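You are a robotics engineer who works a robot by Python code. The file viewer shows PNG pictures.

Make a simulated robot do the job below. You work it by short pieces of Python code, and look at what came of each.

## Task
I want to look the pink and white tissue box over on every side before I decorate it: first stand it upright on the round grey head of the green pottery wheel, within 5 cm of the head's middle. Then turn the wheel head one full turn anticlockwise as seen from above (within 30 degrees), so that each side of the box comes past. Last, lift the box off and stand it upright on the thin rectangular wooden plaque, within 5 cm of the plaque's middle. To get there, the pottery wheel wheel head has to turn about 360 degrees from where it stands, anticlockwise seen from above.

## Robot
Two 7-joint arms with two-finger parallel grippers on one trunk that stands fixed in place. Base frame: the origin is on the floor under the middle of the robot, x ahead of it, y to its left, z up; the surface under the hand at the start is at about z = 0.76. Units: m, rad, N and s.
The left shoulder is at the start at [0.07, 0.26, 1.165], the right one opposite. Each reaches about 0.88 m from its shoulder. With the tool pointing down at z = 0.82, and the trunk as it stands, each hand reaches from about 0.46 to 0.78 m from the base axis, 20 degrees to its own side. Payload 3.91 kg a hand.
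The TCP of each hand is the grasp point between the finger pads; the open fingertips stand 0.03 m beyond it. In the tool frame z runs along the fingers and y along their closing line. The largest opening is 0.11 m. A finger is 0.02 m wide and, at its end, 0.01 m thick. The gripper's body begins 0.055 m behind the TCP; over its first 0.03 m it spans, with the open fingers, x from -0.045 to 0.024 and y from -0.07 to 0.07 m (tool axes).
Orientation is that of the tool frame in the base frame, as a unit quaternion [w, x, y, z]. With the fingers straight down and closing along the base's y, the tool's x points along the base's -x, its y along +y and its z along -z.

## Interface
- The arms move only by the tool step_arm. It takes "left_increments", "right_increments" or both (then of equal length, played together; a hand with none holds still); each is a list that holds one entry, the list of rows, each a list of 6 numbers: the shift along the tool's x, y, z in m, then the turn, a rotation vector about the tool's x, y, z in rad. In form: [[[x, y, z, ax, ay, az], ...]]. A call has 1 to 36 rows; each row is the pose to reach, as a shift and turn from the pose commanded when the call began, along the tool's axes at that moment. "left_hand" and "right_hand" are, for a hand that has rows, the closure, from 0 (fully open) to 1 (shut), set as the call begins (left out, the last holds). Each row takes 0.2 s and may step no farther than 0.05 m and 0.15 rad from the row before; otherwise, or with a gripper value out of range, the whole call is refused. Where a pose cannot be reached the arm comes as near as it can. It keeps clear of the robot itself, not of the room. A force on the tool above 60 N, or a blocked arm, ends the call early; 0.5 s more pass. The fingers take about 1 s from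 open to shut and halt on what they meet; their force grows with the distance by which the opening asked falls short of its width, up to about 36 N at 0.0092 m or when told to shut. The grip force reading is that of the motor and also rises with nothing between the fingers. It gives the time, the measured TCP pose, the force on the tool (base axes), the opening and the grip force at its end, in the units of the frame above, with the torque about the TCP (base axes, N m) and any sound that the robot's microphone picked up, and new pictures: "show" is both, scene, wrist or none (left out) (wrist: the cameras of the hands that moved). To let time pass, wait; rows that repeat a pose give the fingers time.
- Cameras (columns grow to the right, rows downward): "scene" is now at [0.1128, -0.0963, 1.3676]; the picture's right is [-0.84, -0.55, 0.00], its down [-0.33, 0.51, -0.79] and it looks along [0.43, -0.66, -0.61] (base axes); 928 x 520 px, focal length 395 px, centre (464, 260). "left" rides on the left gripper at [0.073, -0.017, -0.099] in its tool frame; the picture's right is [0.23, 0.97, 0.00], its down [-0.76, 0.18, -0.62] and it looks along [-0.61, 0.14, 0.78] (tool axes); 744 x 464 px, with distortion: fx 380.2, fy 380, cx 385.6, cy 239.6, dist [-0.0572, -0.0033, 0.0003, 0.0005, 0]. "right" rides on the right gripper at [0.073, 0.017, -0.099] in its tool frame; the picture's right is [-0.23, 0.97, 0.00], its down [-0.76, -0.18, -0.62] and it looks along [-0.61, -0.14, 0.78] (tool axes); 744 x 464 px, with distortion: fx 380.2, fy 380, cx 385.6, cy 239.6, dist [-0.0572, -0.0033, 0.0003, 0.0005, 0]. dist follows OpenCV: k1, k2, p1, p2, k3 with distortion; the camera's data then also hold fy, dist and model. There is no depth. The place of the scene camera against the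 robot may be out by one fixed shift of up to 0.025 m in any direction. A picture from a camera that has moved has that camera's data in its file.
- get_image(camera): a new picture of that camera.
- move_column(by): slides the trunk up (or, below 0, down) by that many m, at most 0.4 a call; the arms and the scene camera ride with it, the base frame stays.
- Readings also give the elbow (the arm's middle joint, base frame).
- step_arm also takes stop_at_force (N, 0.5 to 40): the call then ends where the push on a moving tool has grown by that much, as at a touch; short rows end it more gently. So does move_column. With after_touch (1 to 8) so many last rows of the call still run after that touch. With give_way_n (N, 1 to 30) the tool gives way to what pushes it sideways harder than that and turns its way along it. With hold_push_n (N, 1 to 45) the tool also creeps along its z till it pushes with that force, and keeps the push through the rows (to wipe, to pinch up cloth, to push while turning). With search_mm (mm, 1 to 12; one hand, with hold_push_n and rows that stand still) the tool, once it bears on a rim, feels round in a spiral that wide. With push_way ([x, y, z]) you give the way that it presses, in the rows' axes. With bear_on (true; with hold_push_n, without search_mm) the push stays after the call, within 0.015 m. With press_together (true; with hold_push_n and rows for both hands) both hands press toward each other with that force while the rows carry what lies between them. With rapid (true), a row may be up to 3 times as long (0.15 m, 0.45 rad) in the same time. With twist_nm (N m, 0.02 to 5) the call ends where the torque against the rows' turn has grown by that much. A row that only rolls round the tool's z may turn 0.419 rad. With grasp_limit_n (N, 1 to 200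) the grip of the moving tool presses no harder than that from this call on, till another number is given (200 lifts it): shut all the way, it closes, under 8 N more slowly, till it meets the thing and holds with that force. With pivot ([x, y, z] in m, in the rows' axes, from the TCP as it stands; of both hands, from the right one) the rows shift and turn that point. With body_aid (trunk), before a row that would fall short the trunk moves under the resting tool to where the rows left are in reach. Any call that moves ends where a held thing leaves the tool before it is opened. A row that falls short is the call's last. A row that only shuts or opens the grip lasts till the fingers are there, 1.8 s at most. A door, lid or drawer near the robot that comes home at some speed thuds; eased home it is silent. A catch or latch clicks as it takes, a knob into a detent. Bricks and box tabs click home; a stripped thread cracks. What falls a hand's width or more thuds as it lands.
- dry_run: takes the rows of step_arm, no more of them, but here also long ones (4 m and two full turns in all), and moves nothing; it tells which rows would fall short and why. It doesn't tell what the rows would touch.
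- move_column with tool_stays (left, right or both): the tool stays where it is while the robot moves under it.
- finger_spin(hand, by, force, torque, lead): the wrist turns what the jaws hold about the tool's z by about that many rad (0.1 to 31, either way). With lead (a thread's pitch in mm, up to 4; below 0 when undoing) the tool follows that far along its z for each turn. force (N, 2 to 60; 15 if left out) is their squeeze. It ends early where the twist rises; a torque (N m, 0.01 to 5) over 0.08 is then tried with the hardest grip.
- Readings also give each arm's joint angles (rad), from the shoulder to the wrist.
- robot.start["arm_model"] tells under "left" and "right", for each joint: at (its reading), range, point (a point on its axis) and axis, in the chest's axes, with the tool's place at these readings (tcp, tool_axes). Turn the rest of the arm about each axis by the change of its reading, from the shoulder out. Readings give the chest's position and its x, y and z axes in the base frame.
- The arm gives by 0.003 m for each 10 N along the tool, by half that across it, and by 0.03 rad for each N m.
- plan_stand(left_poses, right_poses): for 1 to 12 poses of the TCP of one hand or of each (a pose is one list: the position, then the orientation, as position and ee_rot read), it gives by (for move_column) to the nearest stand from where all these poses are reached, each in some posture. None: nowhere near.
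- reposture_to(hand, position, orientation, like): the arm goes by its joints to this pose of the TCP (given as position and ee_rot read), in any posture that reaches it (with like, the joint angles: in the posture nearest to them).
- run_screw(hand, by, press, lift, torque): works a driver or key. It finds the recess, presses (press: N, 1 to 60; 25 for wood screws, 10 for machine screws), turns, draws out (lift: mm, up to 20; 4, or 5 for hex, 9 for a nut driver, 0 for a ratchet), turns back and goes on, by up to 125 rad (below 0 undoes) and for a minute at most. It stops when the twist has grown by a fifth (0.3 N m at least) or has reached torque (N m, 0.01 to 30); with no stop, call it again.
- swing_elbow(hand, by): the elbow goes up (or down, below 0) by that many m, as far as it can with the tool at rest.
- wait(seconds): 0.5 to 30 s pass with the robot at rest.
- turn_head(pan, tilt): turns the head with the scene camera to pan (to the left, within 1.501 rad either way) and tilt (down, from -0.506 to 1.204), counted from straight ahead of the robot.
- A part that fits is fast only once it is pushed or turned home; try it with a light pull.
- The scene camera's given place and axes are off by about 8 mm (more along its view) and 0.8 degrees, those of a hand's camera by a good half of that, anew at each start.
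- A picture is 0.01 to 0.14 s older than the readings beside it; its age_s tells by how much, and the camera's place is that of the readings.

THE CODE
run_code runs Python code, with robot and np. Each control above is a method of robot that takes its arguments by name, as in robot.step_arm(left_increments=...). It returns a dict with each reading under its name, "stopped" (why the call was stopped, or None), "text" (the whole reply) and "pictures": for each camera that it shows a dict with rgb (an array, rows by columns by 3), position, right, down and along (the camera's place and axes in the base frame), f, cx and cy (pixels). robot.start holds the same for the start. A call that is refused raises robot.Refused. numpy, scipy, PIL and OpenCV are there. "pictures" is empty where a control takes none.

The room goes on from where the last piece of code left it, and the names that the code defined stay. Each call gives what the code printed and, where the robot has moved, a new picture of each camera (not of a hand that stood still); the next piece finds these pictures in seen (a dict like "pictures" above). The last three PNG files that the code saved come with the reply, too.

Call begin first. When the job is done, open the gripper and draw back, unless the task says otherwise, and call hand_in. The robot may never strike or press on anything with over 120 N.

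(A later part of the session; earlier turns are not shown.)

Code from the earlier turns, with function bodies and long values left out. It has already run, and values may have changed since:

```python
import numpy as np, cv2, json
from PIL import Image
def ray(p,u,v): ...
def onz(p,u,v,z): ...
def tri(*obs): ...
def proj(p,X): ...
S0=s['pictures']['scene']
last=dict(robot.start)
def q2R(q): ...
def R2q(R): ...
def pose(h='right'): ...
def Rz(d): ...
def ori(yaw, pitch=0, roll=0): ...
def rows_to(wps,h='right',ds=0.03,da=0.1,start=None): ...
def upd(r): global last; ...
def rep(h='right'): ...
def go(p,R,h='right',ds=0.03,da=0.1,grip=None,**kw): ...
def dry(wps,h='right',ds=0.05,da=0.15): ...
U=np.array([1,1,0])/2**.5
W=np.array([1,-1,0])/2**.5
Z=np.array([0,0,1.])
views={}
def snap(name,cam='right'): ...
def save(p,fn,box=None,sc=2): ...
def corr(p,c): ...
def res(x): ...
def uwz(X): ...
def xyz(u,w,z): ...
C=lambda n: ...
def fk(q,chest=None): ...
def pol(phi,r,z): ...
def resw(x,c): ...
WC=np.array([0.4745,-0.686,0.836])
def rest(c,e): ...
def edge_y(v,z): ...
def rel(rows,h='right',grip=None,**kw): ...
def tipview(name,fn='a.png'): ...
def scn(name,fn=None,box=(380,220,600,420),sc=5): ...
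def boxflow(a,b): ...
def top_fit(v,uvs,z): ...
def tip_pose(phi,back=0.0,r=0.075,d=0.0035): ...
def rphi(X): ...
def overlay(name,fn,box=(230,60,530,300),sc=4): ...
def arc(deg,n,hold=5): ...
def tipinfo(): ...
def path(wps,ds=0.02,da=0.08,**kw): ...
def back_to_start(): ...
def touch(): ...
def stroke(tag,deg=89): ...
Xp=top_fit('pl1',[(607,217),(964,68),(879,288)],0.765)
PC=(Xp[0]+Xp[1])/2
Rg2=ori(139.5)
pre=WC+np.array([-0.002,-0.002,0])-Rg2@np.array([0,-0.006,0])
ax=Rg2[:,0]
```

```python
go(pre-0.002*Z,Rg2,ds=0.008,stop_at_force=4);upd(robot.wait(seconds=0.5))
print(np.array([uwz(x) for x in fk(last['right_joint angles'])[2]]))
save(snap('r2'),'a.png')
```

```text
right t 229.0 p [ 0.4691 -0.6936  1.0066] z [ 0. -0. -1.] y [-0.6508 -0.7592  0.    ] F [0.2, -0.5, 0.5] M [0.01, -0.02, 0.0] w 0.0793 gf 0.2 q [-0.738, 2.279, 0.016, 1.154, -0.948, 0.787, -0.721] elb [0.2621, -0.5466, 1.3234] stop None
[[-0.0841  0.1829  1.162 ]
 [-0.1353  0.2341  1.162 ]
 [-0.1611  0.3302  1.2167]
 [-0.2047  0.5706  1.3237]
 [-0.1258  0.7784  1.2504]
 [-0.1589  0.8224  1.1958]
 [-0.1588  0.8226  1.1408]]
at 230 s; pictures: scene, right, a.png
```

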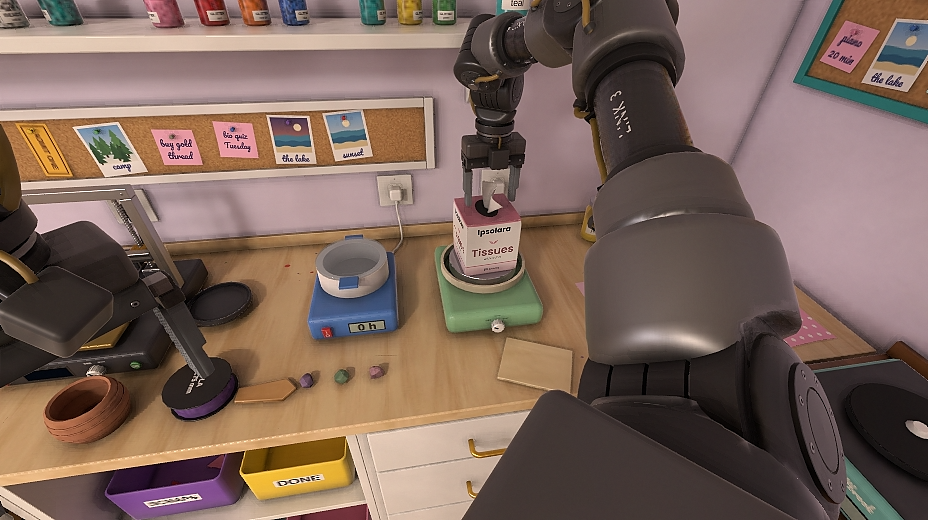

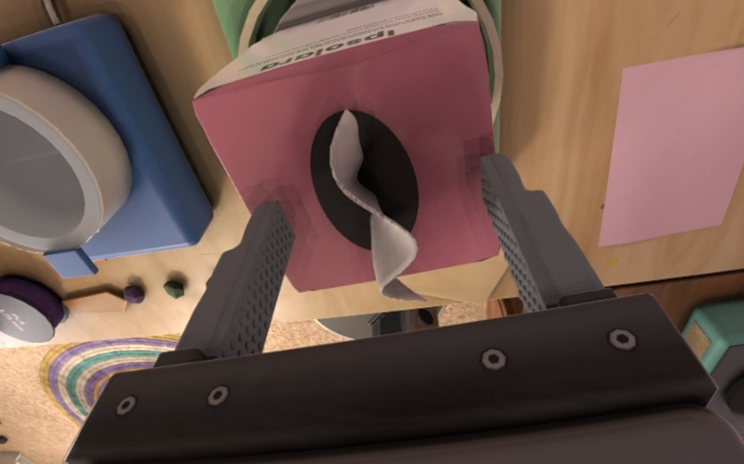

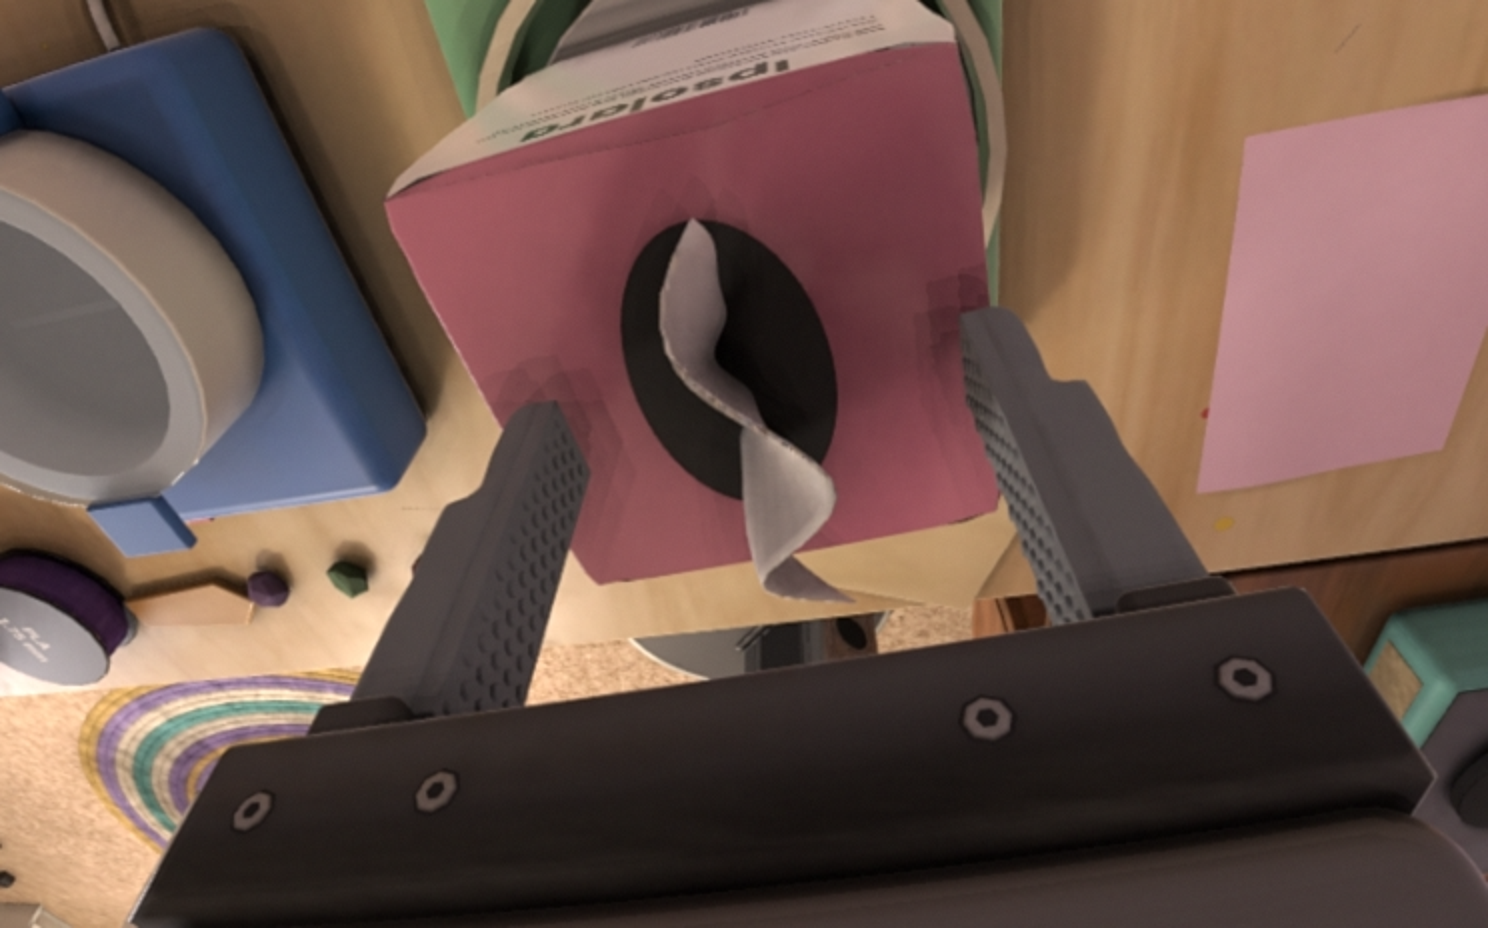

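```python
X=top_fit('r2',[(386,203),(954,43),(996,512),(600,584)],0.9595);print(X.mean(0)-WC,np.degrees(np.arctan2(*(X[3]+X[2]-X[0]-X[1])[1::-1])))
t,R=views['r2']['tcp'];print((X.mean(0)-t)@R)
rel([[-0.001,0.002,z,0,0,0] for z in (0.003,0.006,0.009,0.0105,0.0105)],stop_at_force=4)
rel([[0]*6]*3,grip=1-0.032/0.11)
rel([[0]*6]*8,grip=1.0,grasp_limit_n=18)
upd(robot.wait(seconds=1));rep();snap('r3')
rel([[0,0,-z,0,0,0] for z in (0.002,0.004,0.007,0.010,0.013,0.013)])
upd(robot.wait(seconds=1.5));rep();save(snap('r4'),'a.png');scn('s9','b.png',(420,140,560,340),6)
```

```text
[-0.0031  0.0004  0.1235] 140.2661339377219
[-0.0037 -0.0079  0.0475]
right t 230.8 p [ 0.4656 -0.6952  0.9943] z [ 0.0019 -0.0007 -1.    ] y [-0.6508 -0.7592 -0.0007] F [0.5, -0.2, -0.2] M [-0.03, 0.02, 0.0] w 0.0793 gf 0.0 q [-0.745, 2.262, 0.019, 1.166, -0.934, 0.764, -0.716] elb [0.2588, -0.5515, 1.3182] stop None
right t 234.0 p [ 0.4657 -0.6951  0.9945] z [-0.0089 -0.001  -1.    ] y [-0.6541 -0.7563  0.0065] F [0.0, 0.4, -0.2] M [0.01, -0.02, -0.02] w 0.0323 gf 0.1 q [-0.754, 2.271, 0.017, 1.159, -0.935, 0.775, -0.716] elb [0.2605, -0.5494, 1.3174] stop None
right t 236.3 p [ 0.4663 -0.6942  0.9965] z [-0.0056  0.0021 -1.    ] y [-0.6508 -0.7592  0.0021] F [0.9, -0.2, 0.3] M [0.12, -0.12, -0.02] w 0.0209 gf 16.7 q [-0.752, 2.267, 0.017, 1.157, -0.934, 0.777, -0.717] elb [0.2585, -0.5496, 1.3199] stop None
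right t 237.3 p [ 0.4663 -0.6942  0.9965] z [-0.0056  0.0021 -1.    ] y [-0.6508 -0.7592  0.0021] F [-0.6, -0.2, 1.5] M [0.09, -0.1, -0.02] w 0.0209 gf 16.1 q [-0.752, 2.267, 0.017, 1.157, -0.934, 0.777, -0.717] elb [0.2585, -0.5496, 1.3199] stop None
right t 238.7 p [ 0.4676 -0.6945  1.0082] z [-0.0089 -0.001  -1.    ] y [-0.6541 -0.7563  0.0065] F [-0.3, 0.0, -1.7] M [0.01, 0.01, 0.02] w 0.0209 gf 16.7 q [-0.737, 2.286, 0.002, 1.147, -0.948, 0.801, -0.728] elb [0.2602, -0.5446, 1.3249] stop None
right t 240.2 p [ 0.4676 -0.6946  1.0078] z [-0.0089 -0.001  -1.    ] y [-0.6541 -0.7563  0.0065] F [-0.4, 0.1, -1.2] M [-0.01, 0.01, 0.01] w 0.0209 gf 16.5 q [-0.737, 2.286, 0.002, 1.148, -0.948, 0.801, -0.728] elb [0.2602, -0.5446, 1.3249] stop None
at 240 s; pictures: scene, right, a.png, b.png
```

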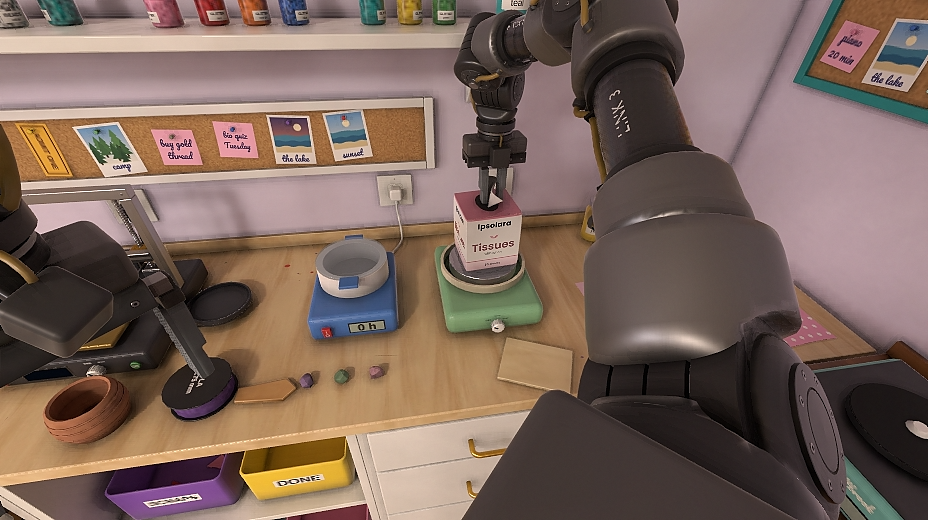

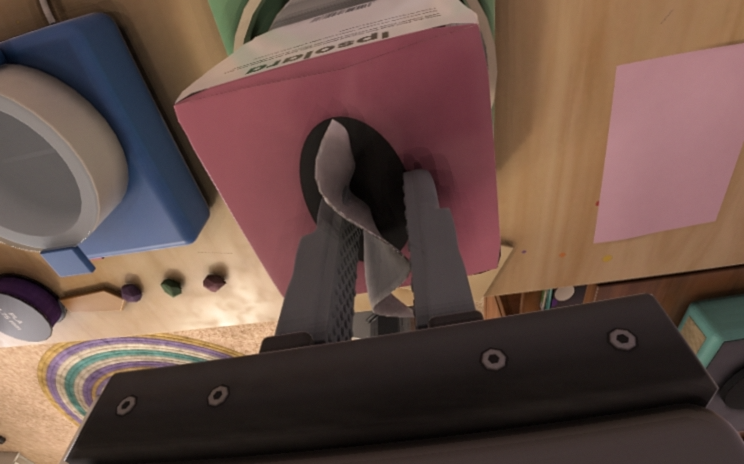

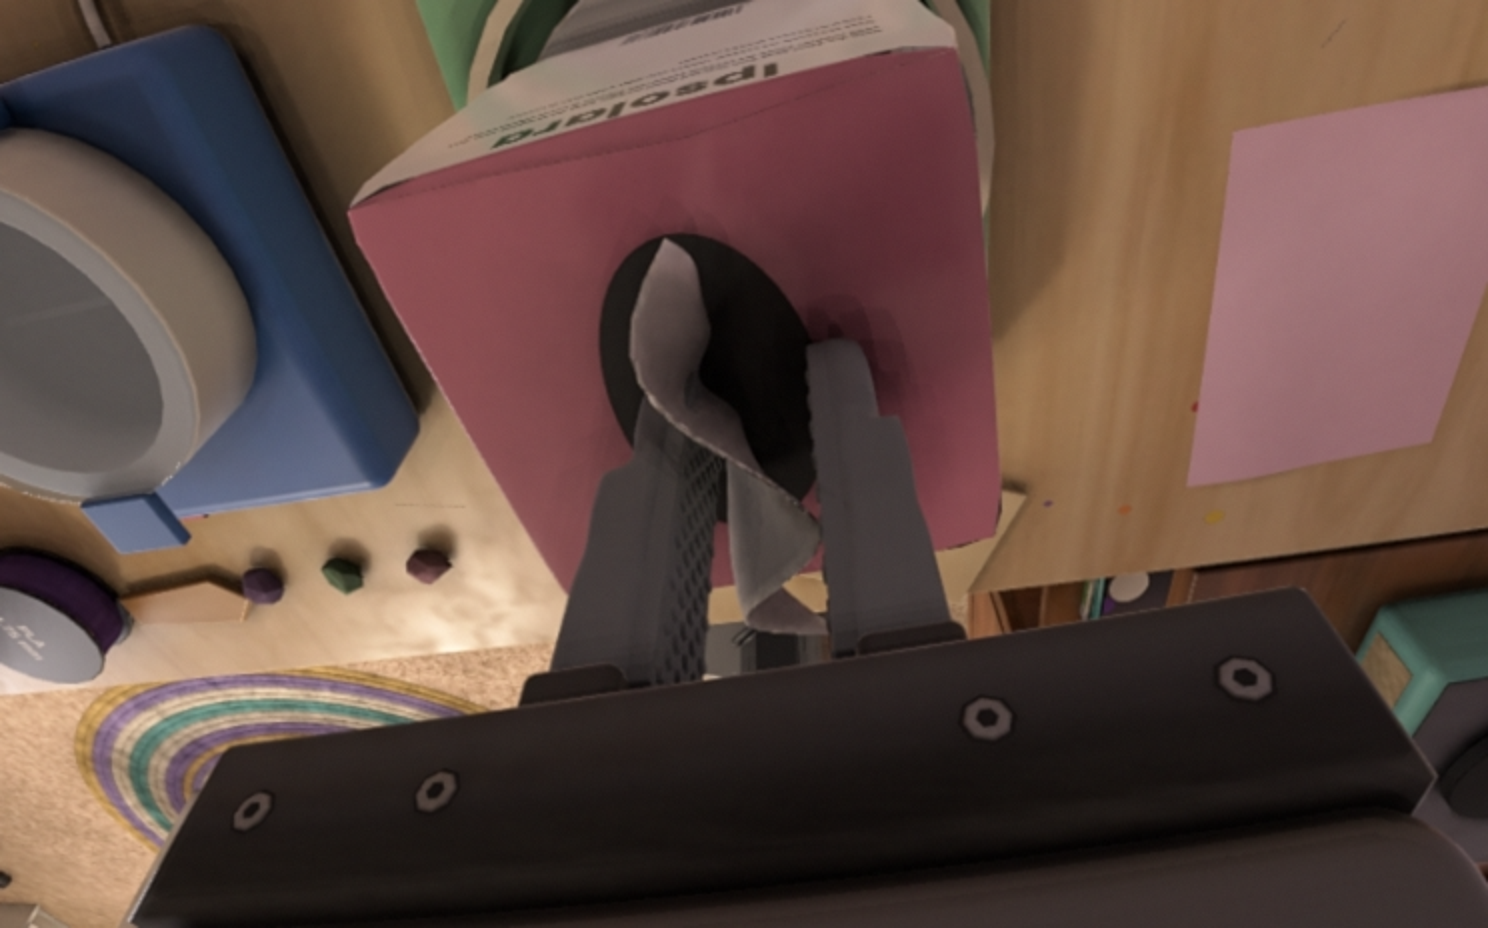

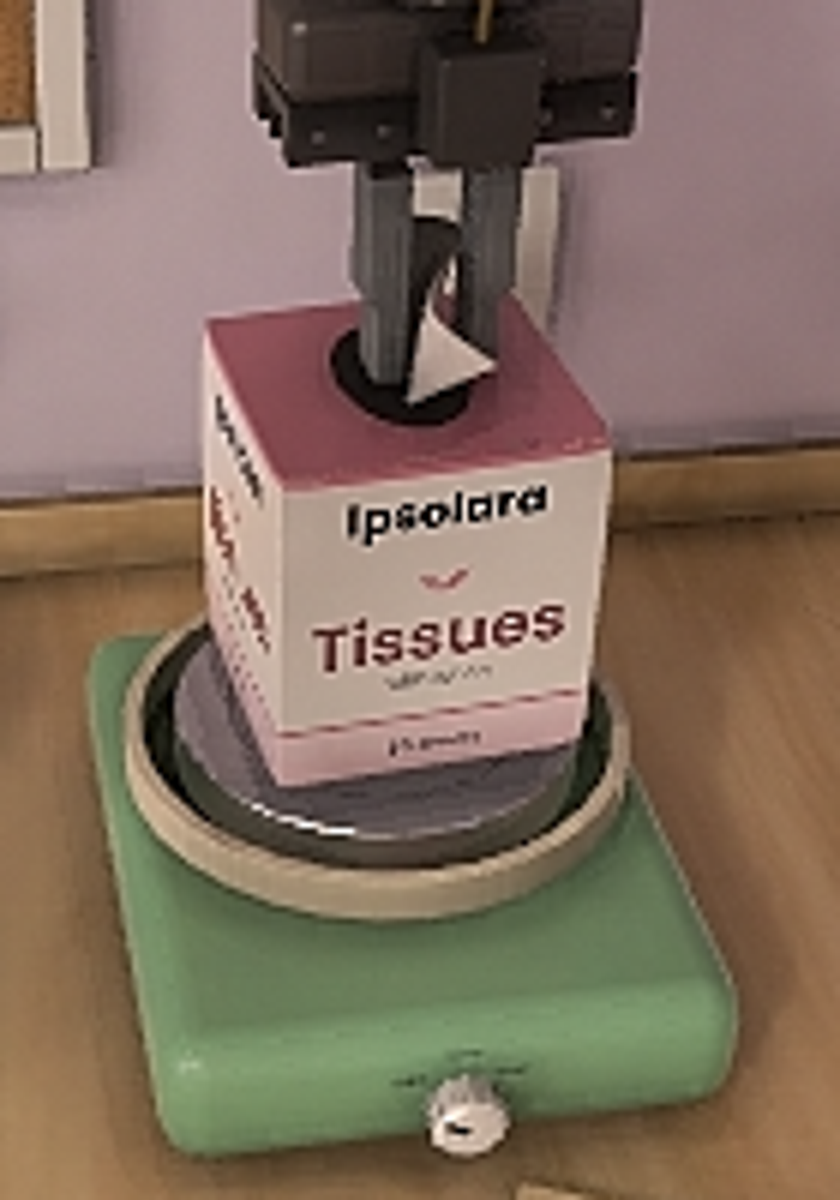

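```python
p=pose()[0]
path([(p-0.015*W+0.008*Z,Rg2),(p-0.08*W+0.015*Z,Rg2)],ds=0.008)
Rp=ori(110.6)
dest=PC-0.006*U-0.004*W-Rp@np.array([0,-0.007,0]);dest[2]=1.02
dry([(dest,Rp),(dest-0.1*Z,Rp)])
go(dest,Rp,ds=0.01,da=0.03)
d2=dest.copy();d2[2]=0.975
go(d2,Rp,ds=0.006,stop_at_force=5);upd(robot.wait(seconds=0.5));rep()
save(snap('p1'),'a.png');scn('s10','b.png',(430,230,630,430),5)
```

```text
right t 243.1 p [ 0.4093 -0.6379  1.0225] z [-0.0005  0.0044 -1.    ] y [-0.6474 -0.7621 -0.0031] F [-0.5, -0.8, -1.8] M [0.01, -0.02, -0.02] w 0.0209 gf 16.3 q [-0.377, 2.175, -0.016, 1.578, -1.101, 0.557, -0.611] elb [0.1793, -0.5711, 1.3522] stop None
every row is in reach
right t 247.2 p [ 0.2487 -0.5571  1.0186] z [ 0.0033 -0.0023 -1.    ] y [-0.936  -0.3521 -0.0023] F [0.7, 0.1, -2.0] M [0.01, -0.04, 0.0] w 0.0209 gf 15.8 q [0.422, 2.133, -0.51, 2.281, -1.206, 0.36, 0.161] elb [0.018, -0.5855, 1.3498] stop None
right t 249.4 p [ 0.2508 -0.5577  0.9759] z [ 0.0022 -0.0039 -1.    ] y [-0.936  -0.3521 -0.0006] F [1.2, -0.8, -1.0] M [-0.02, 0.0, -0.02] w 0.0209 gf 16.8 q [0.414, 2.051, -0.599, 2.288, -1.175, 0.234, 0.169] elb [0.0288, -0.602, 1.3228] stop None
right t 249.9 p [ 0.2507 -0.5575  0.976 ] z [ 0.0033 -0.0023 -1.    ] y [-0.936  -0.3521 -0.0023] F [0.1, 0.3, -1.2] M [0.02, 0.03, -0.01] w 0.0208 gf 16.4 q [0.414, 2.051, -0.599, 2.29, -1.175, 0.234, 0.169] elb [0.0288, -0.602, 1.3228] stop None
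at 250 s; pictures: scene, right, a.png, b.png
```

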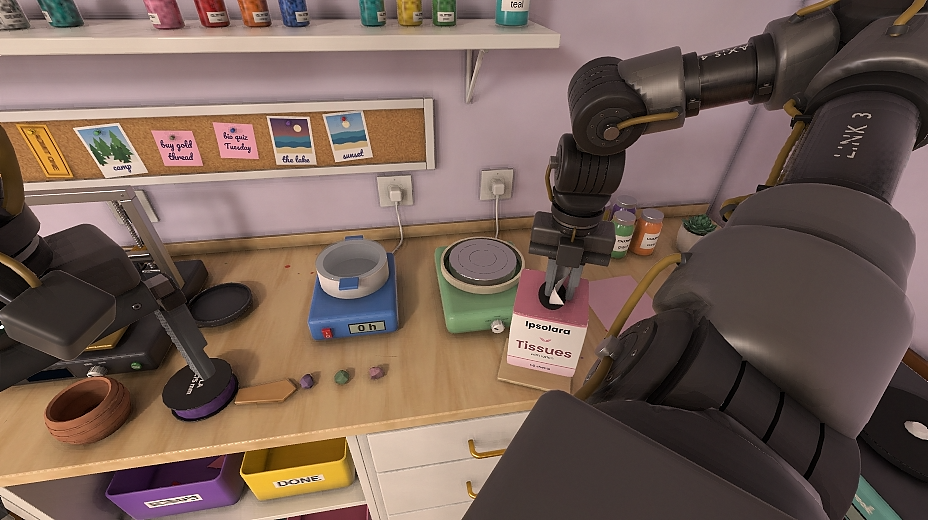

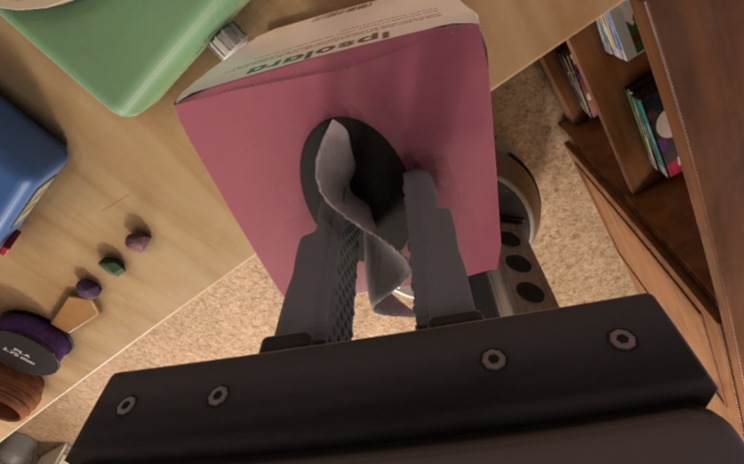

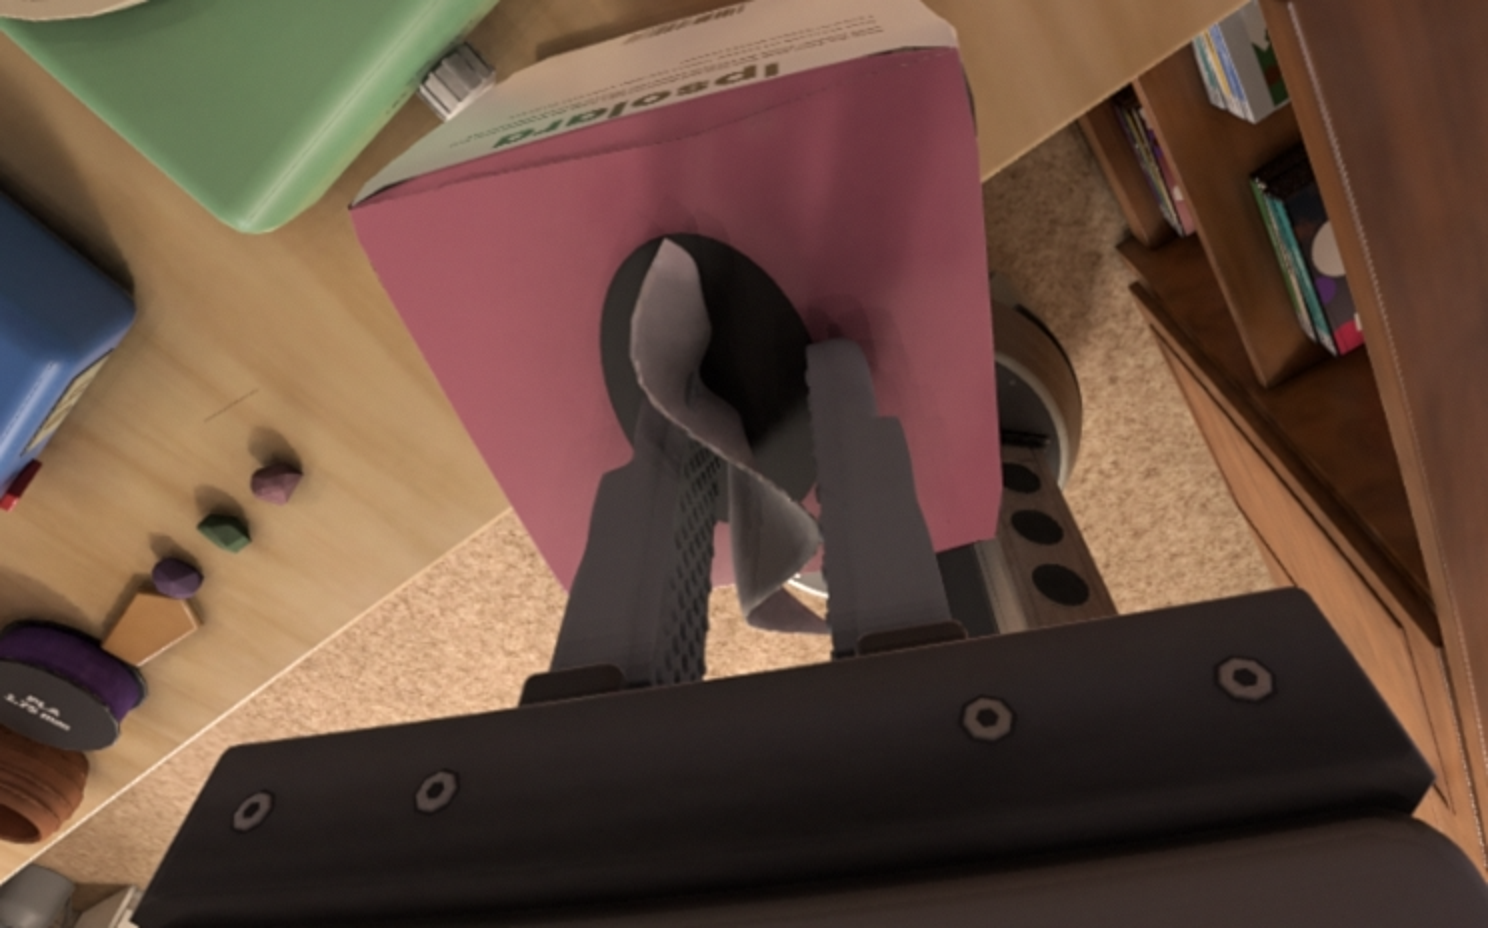

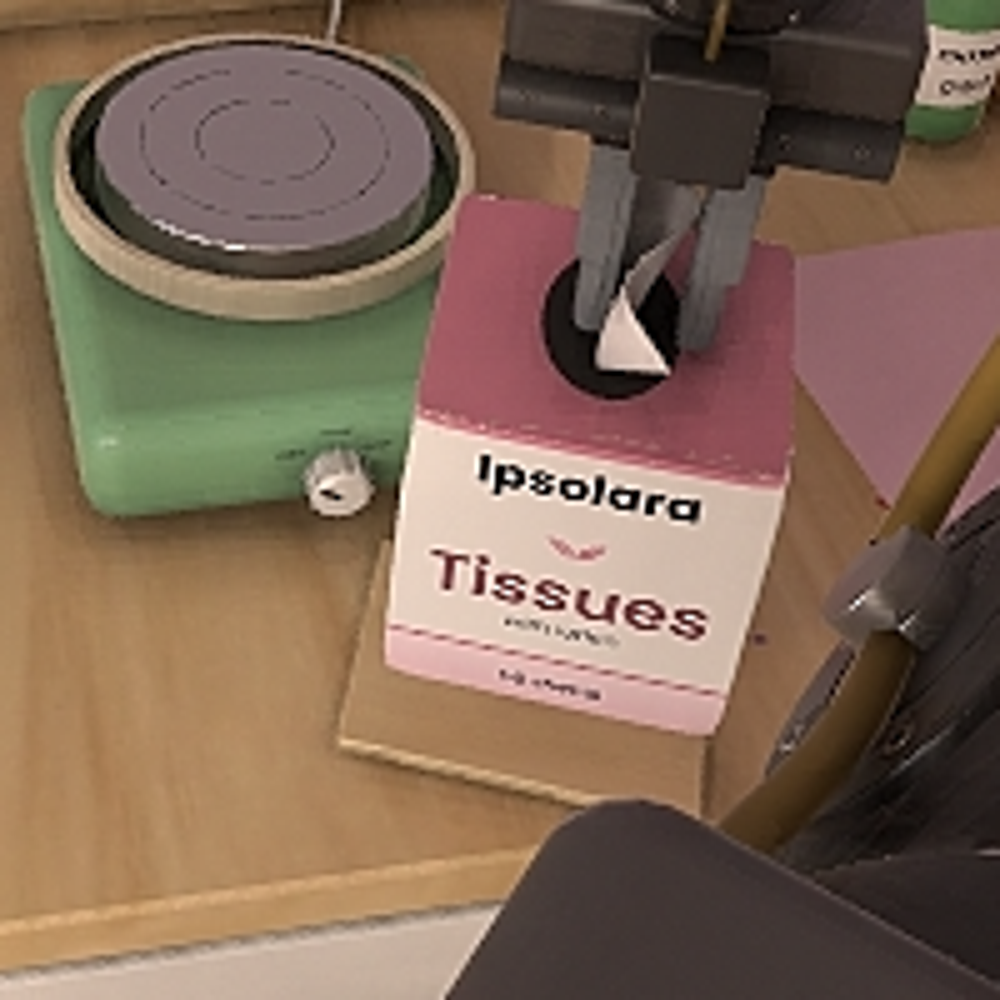

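```python
cb=top_fit('p1',[(532,62)],0.816)[0];kn=top_fit('p1',[(495,75),(447,119),(465,42)],0.783);print(uwz(cb),[uwz(k) for k in kn])
gap=min(np.linalg.norm((cb-k)[:2]) for k in kn);print(gap)
assert gap>0.01
d3=dest.copy();d3[2]=0.94
go(d3,Rp,ds=0.004,stop_at_force=3)
assert not last['stopped']
rel([[0,0,z,0,0,0] for z in np.arange(0.001,0.0201,0.001)],stop_at_force=3)
upd(robot.wait(seconds=1));rep()
save(snap('p2'),'a.png');scn('s11','b.png',(430,230,630,430),5)
```

```text
[-0.1854  0.6475  0.816 ] [array([-0.1615,  0.6544,  0.783 ]), array([-0.1362,  0.6558,  0.783 ]), array([-0.1615,  0.6682,  0.783 ])]
0.024923961709343724
right t 252.5 p [ 0.2489 -0.5561  0.9404] z [ 0.0022 -0.0039 -1.    ] y [-0.936  -0.3521 -0.0006] F [0.0, -0.1, -1.3] M [0.0, 0.04, 0.01] w 0.0208 gf 16.5 q [0.407, 1.988, -0.682, 2.288, -1.14, 0.131, 0.168] elb [0.0404, -0.6128, 1.2975] stop None
right t 256.5 p [ 0.2492 -0.5557  0.9248] z [-0.0022  0.0039 -1.    ] y [-0.936  -0.3521  0.0006] F [0.3, 0.1, -1.2] M [0.0, 0.0, -0.03] w 0.0208 gf 16.3 q [0.394, 1.958, -0.709, 2.274, -1.126, 0.099, 0.159] elb [0.0448, -0.6184, 1.2884] stop stopped in row 17 (right hand): the force on the tool changed by as much as was asked; the commanded pose now lies on the row's line, as far along as the tool got
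right t 257.5 p [ 0.2492 -0.5558  0.9247] z [-0.0022  0.0039 -1.    ] y [-0.936  -0.3521  0.0006] F [0.6, -1.0, -0.9] M [0.0, 0.02, -0.01] w 0.0208 gf 16.2 q [0.394, 1.958, -0.709, 2.274, -1.126, 0.099, 0.159] elb [0.0448, -0.6184, 1.2884] stop None
at 257 s; pictures: scene, right, a.png, b.png
```

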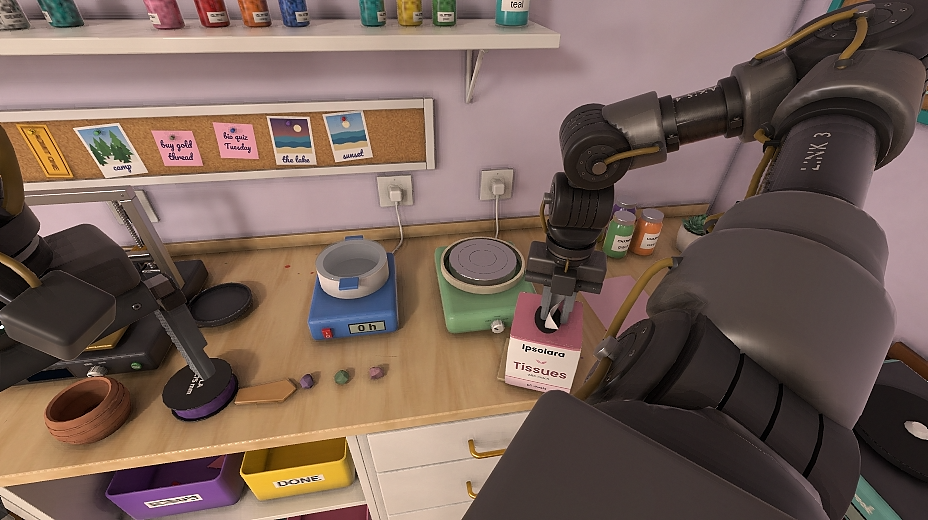

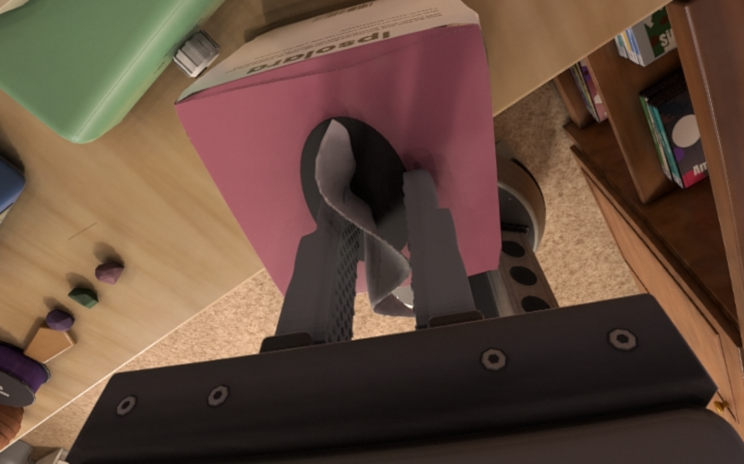

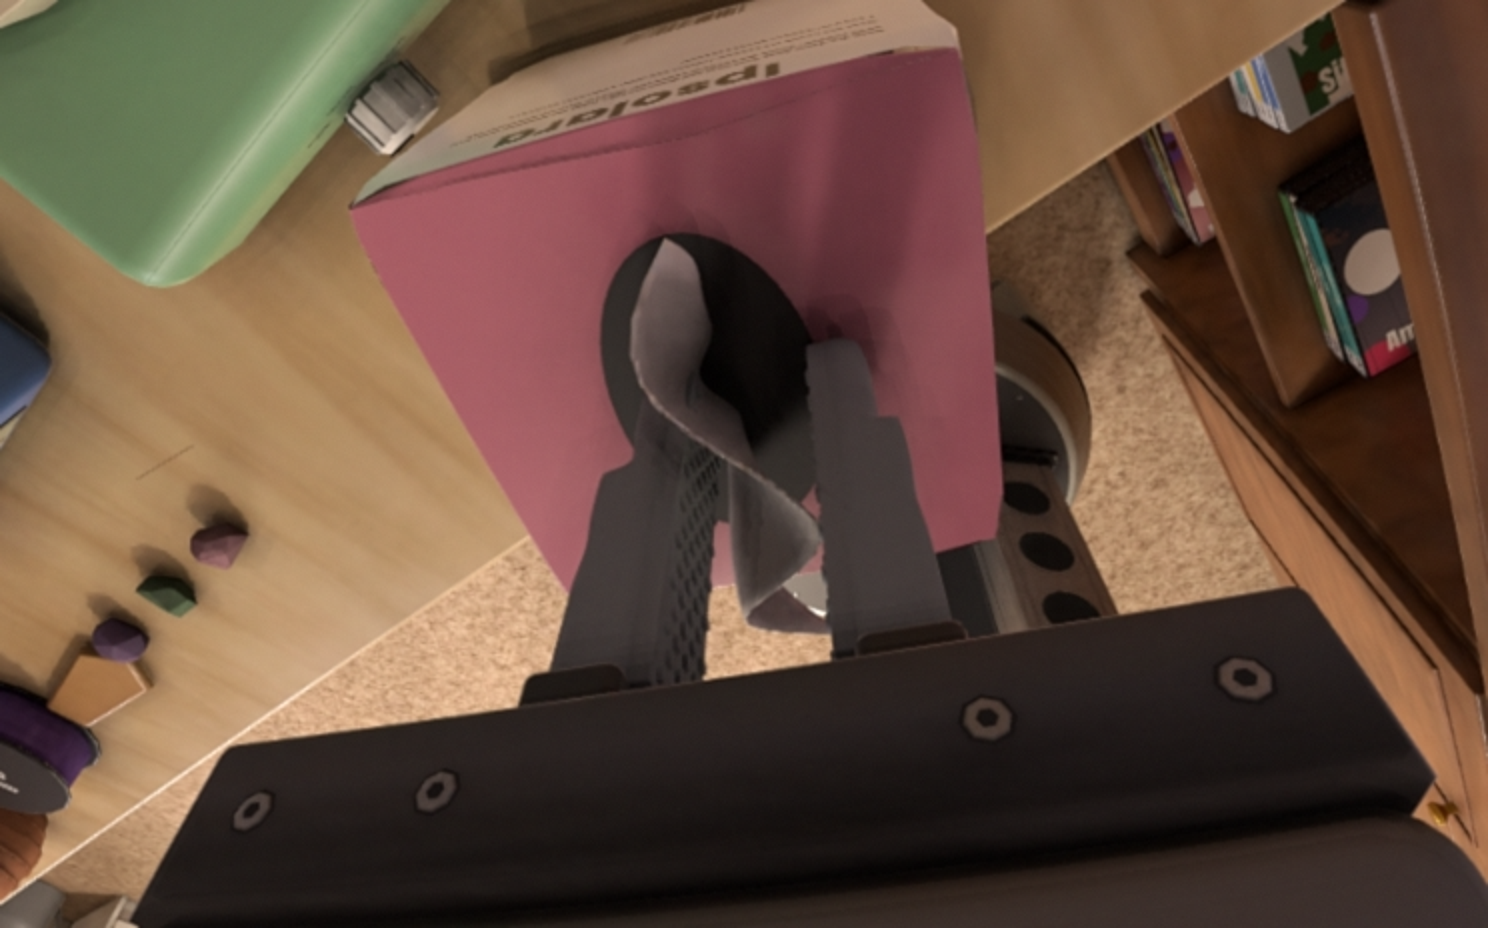

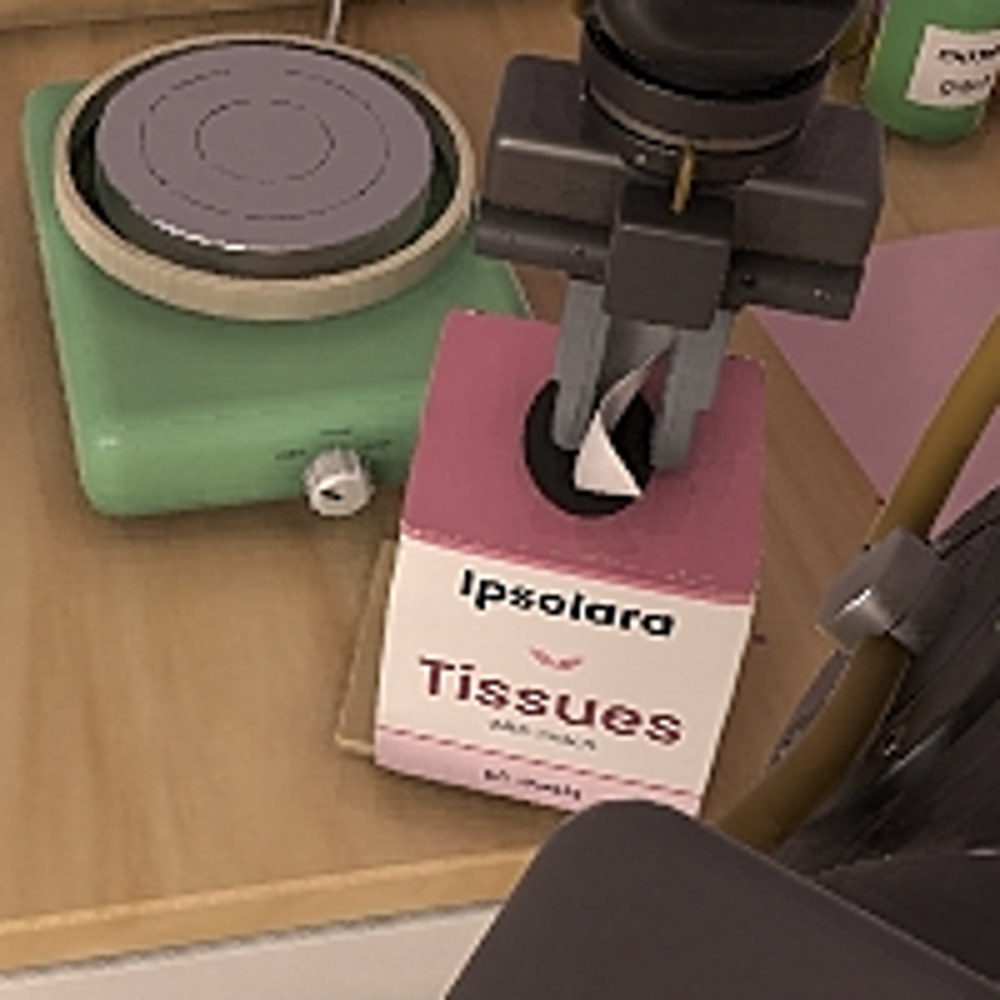

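```python
rel([[0,0,0.0008,0,0,0],[0,0,0.0015,0,0,0],[0,0,0.0015,0,0,0]])
upd(robot.wait(seconds=1));rep()
assert last['right_force'][2]>-0.4
rel([[0]*6]*4,grip=1-0.035/0.11)
rel([[0]*6]*4,grip=0.0)
p=pose()[0]
go(p+0.015*Z,Rp,ds=0.005)
go(p+0.09*Z,Rp,ds=0.015);upd(robot.wait(seconds=1))
save(snap('f1'),'a.png');scn('s12','b.png',(430,230,630,430),5)
```

```text
right t 258.1 p [ 0.2488 -0.5553  0.9244] z [ 0.0006  0.0044 -1.    ] y [-0.936  -0.3521 -0.0022] F [-0.3, 0.5, 0.7] M [-0.03, -0.05, -0.03] w 0.0208 gf 16.5 q [0.398, 1.96, -0.714, 2.278, -1.122, 0.096, 0.159] elb [0.044, -0.6203, 1.2873] stop None
right t 259.1 p [ 0.2488 -0.5553  0.9244] z [ 0.0006  0.0044 -1.    ] y [-0.936  -0.3521 -0.0022] F [-0.1, 0.3, -0.1] M [-0.01, -0.05, 0.01] w 0.0208 gf 16.2 q [0.398, 1.96, -0.714, 2.278, -1.122, 0.096, 0.159] elb [0.044, -0.6203, 1.2873] stop None
right t 260.5 p [ 0.2487 -0.555   0.9235] z [-0.0005  0.0028 -1.    ] y [-0.936  -0.3521 -0.0005] F [0.7, -0.6, -0.3] M [0.01, -0.02, -0.02] w 0.0347 gf 0.1 q [0.393, 1.955, -0.71, 2.278, -1.126, 0.093, 0.161] elb [0.0442, -0.6187, 1.2873] stop None
right t 262.3 p [ 0.2484 -0.555   0.9235] z [-0.0005  0.0028 -1.    ] y [-0.936  -0.3521 -0.0005] F [-0.7, 0.9, -0.4] M [0.02, 0.0, -0.01] w 0.1101 gf 0.0 q [0.394, 1.957, -0.712, 2.278, -1.124, 0.093, 0.161] elb [0.0428, -0.6224, 1.288] stop None
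right t 263.5 p [ 0.2504 -0.5541  0.9388] z [-0.0005  0.0028 -1.    ] y [-0.936  -0.3521 -0.0005] F [0.0, -0.2, -0.5] M [0.0, -0.03, 0.0] w 0.1101 gf 0.0 q [0.4, 1.983, -0.675, 2.285, -1.143, 0.136, 0.168] elb [0.0402, -0.6152, 1.3013] stop None
right t 265.0 p [ 0.2476 -0.5557  1.014 ] z [ 0.0054 -0.0062 -1.    ] y [-0.9359 -0.3521 -0.0029] F [-0.1, -0.2, 1.2] M [0.03, -0.03, 0.04] w 0.1101 gf 0.0 q [0.428, 2.126, -0.529, 2.292, -1.199, 0.339, 0.168] elb [0.0171, -0.5913, 1.3451] stop None
at 266 s; pictures: scene, right, a.png, b.png
```

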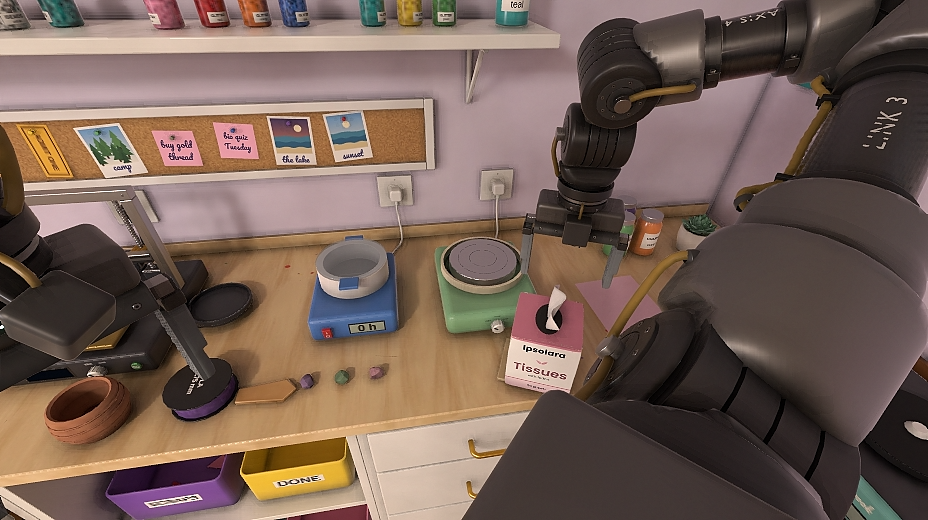

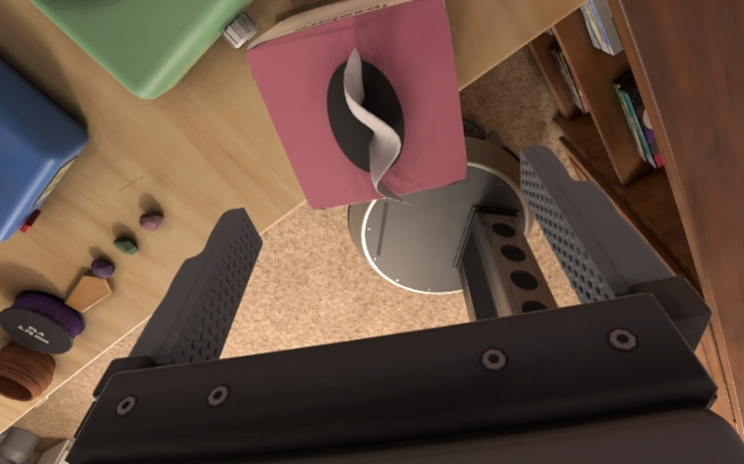

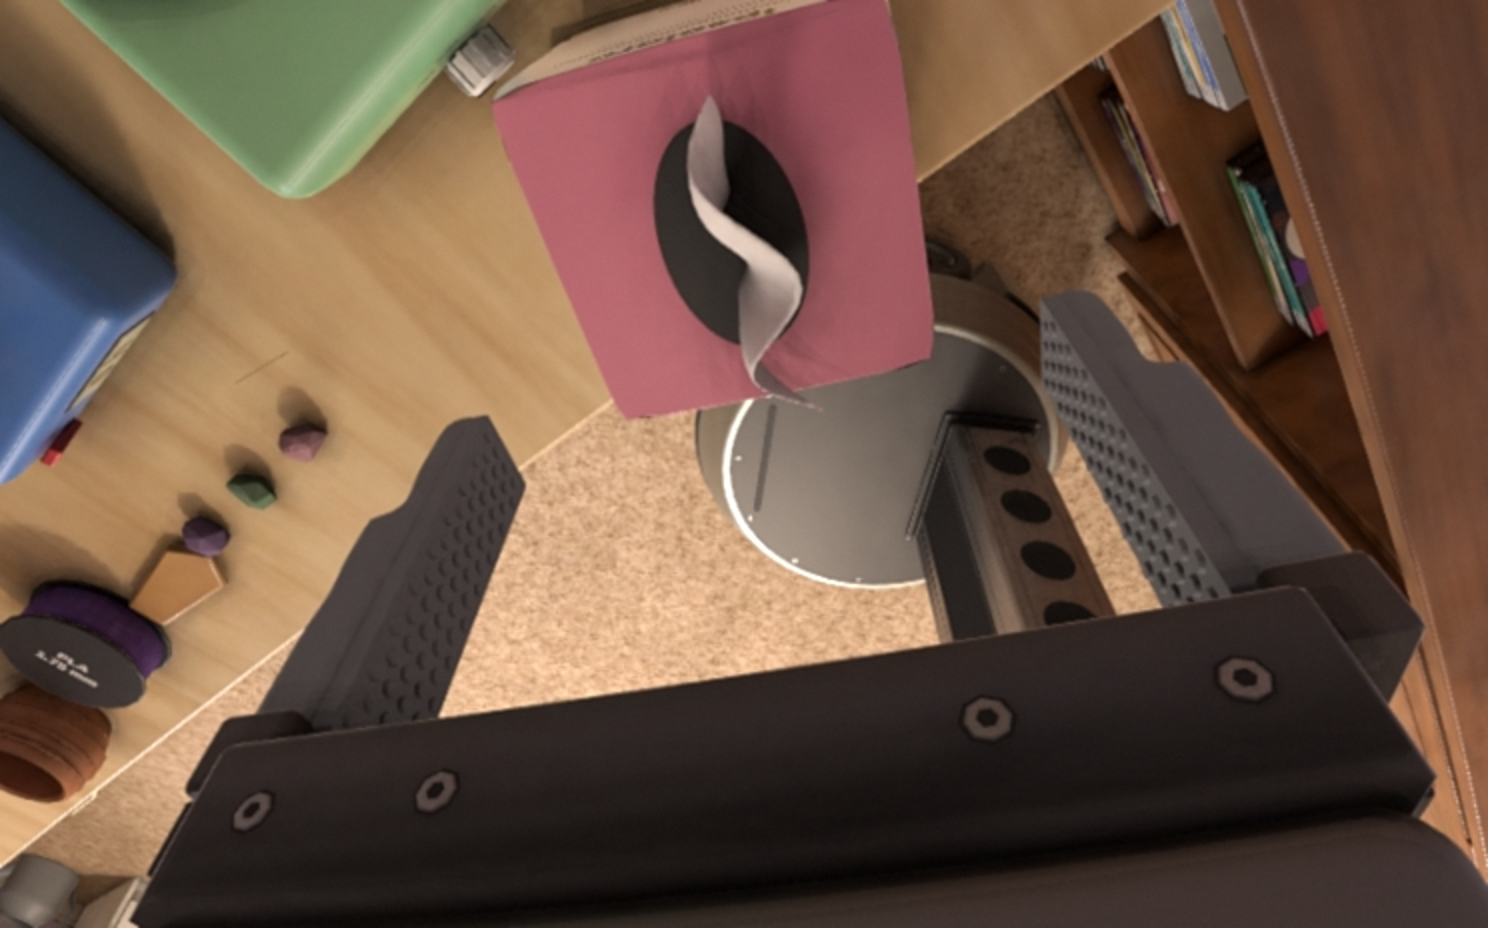

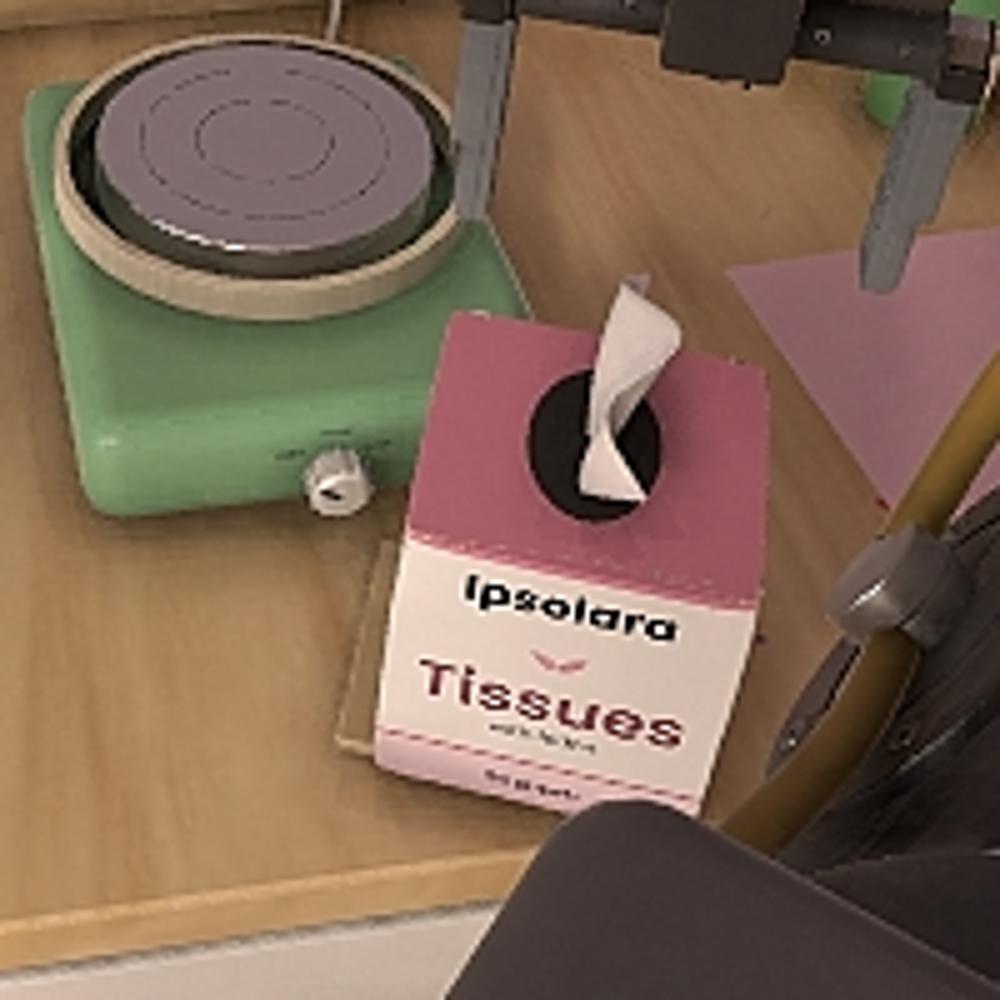

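```python
X=top_fit('f1',[(493,99),(932,357),(626,419)],0.887);c=(X[0]+X[1])/2;print('offset from plaque middle',(c-PC)[:2],np.linalg.norm((c-PC)[:2]))
go([0.30,-0.50,1.08],ori(60,0))
go([0.40,-0.42,1.08],ori(0,0));upd(robot.wait(seconds=2))
r=upd(robot.turn_head(pan=-0.993,tilt=0.656));F=r['pictures']['scene']
o=Image.new('RGB',(1392,1560));o.paste(Image.fromarray(S0['rgb']).resize((1392,780)),(0,0));o.paste(Image.fromarray(F['rgb']).resize((1392,780)),(0,780));o.save('a.png')
```

```text
offset from plaque middle [-0.0065  0.0017] 0.006673759618812223
right t 268.1 p [ 0.3013 -0.4987  1.0796] z [-0.0079 -0.0023 -1.    ] y [-0.8674  0.4976  0.0057] F [0.1, 0.5, 0.3] M [-0.02, 0.0, 0.02] w 0.1101 gf 0.1 q [0.138, 2.225, -0.065, 2.278, -1.19, 0.545, 1.265] elb [0.0691, -0.559, 1.3953] stop None
right t 270.9 p [ 0.4005 -0.4212  1.0796] z [-0.     0.004 -1.   ] y [-0.004  1.     0.004] F [-0.7, -0.5, -0.8] M [-0.02, 0.01, 0.0] w 0.1101 gf 0.0 q [-0.318, 2.347, 0.351, 2.15, -1.059, 0.555, 2.562] elb [0.1823, -0.5225, 1.417] stop None
at 274 s; pictures: scene, right, a.png
```

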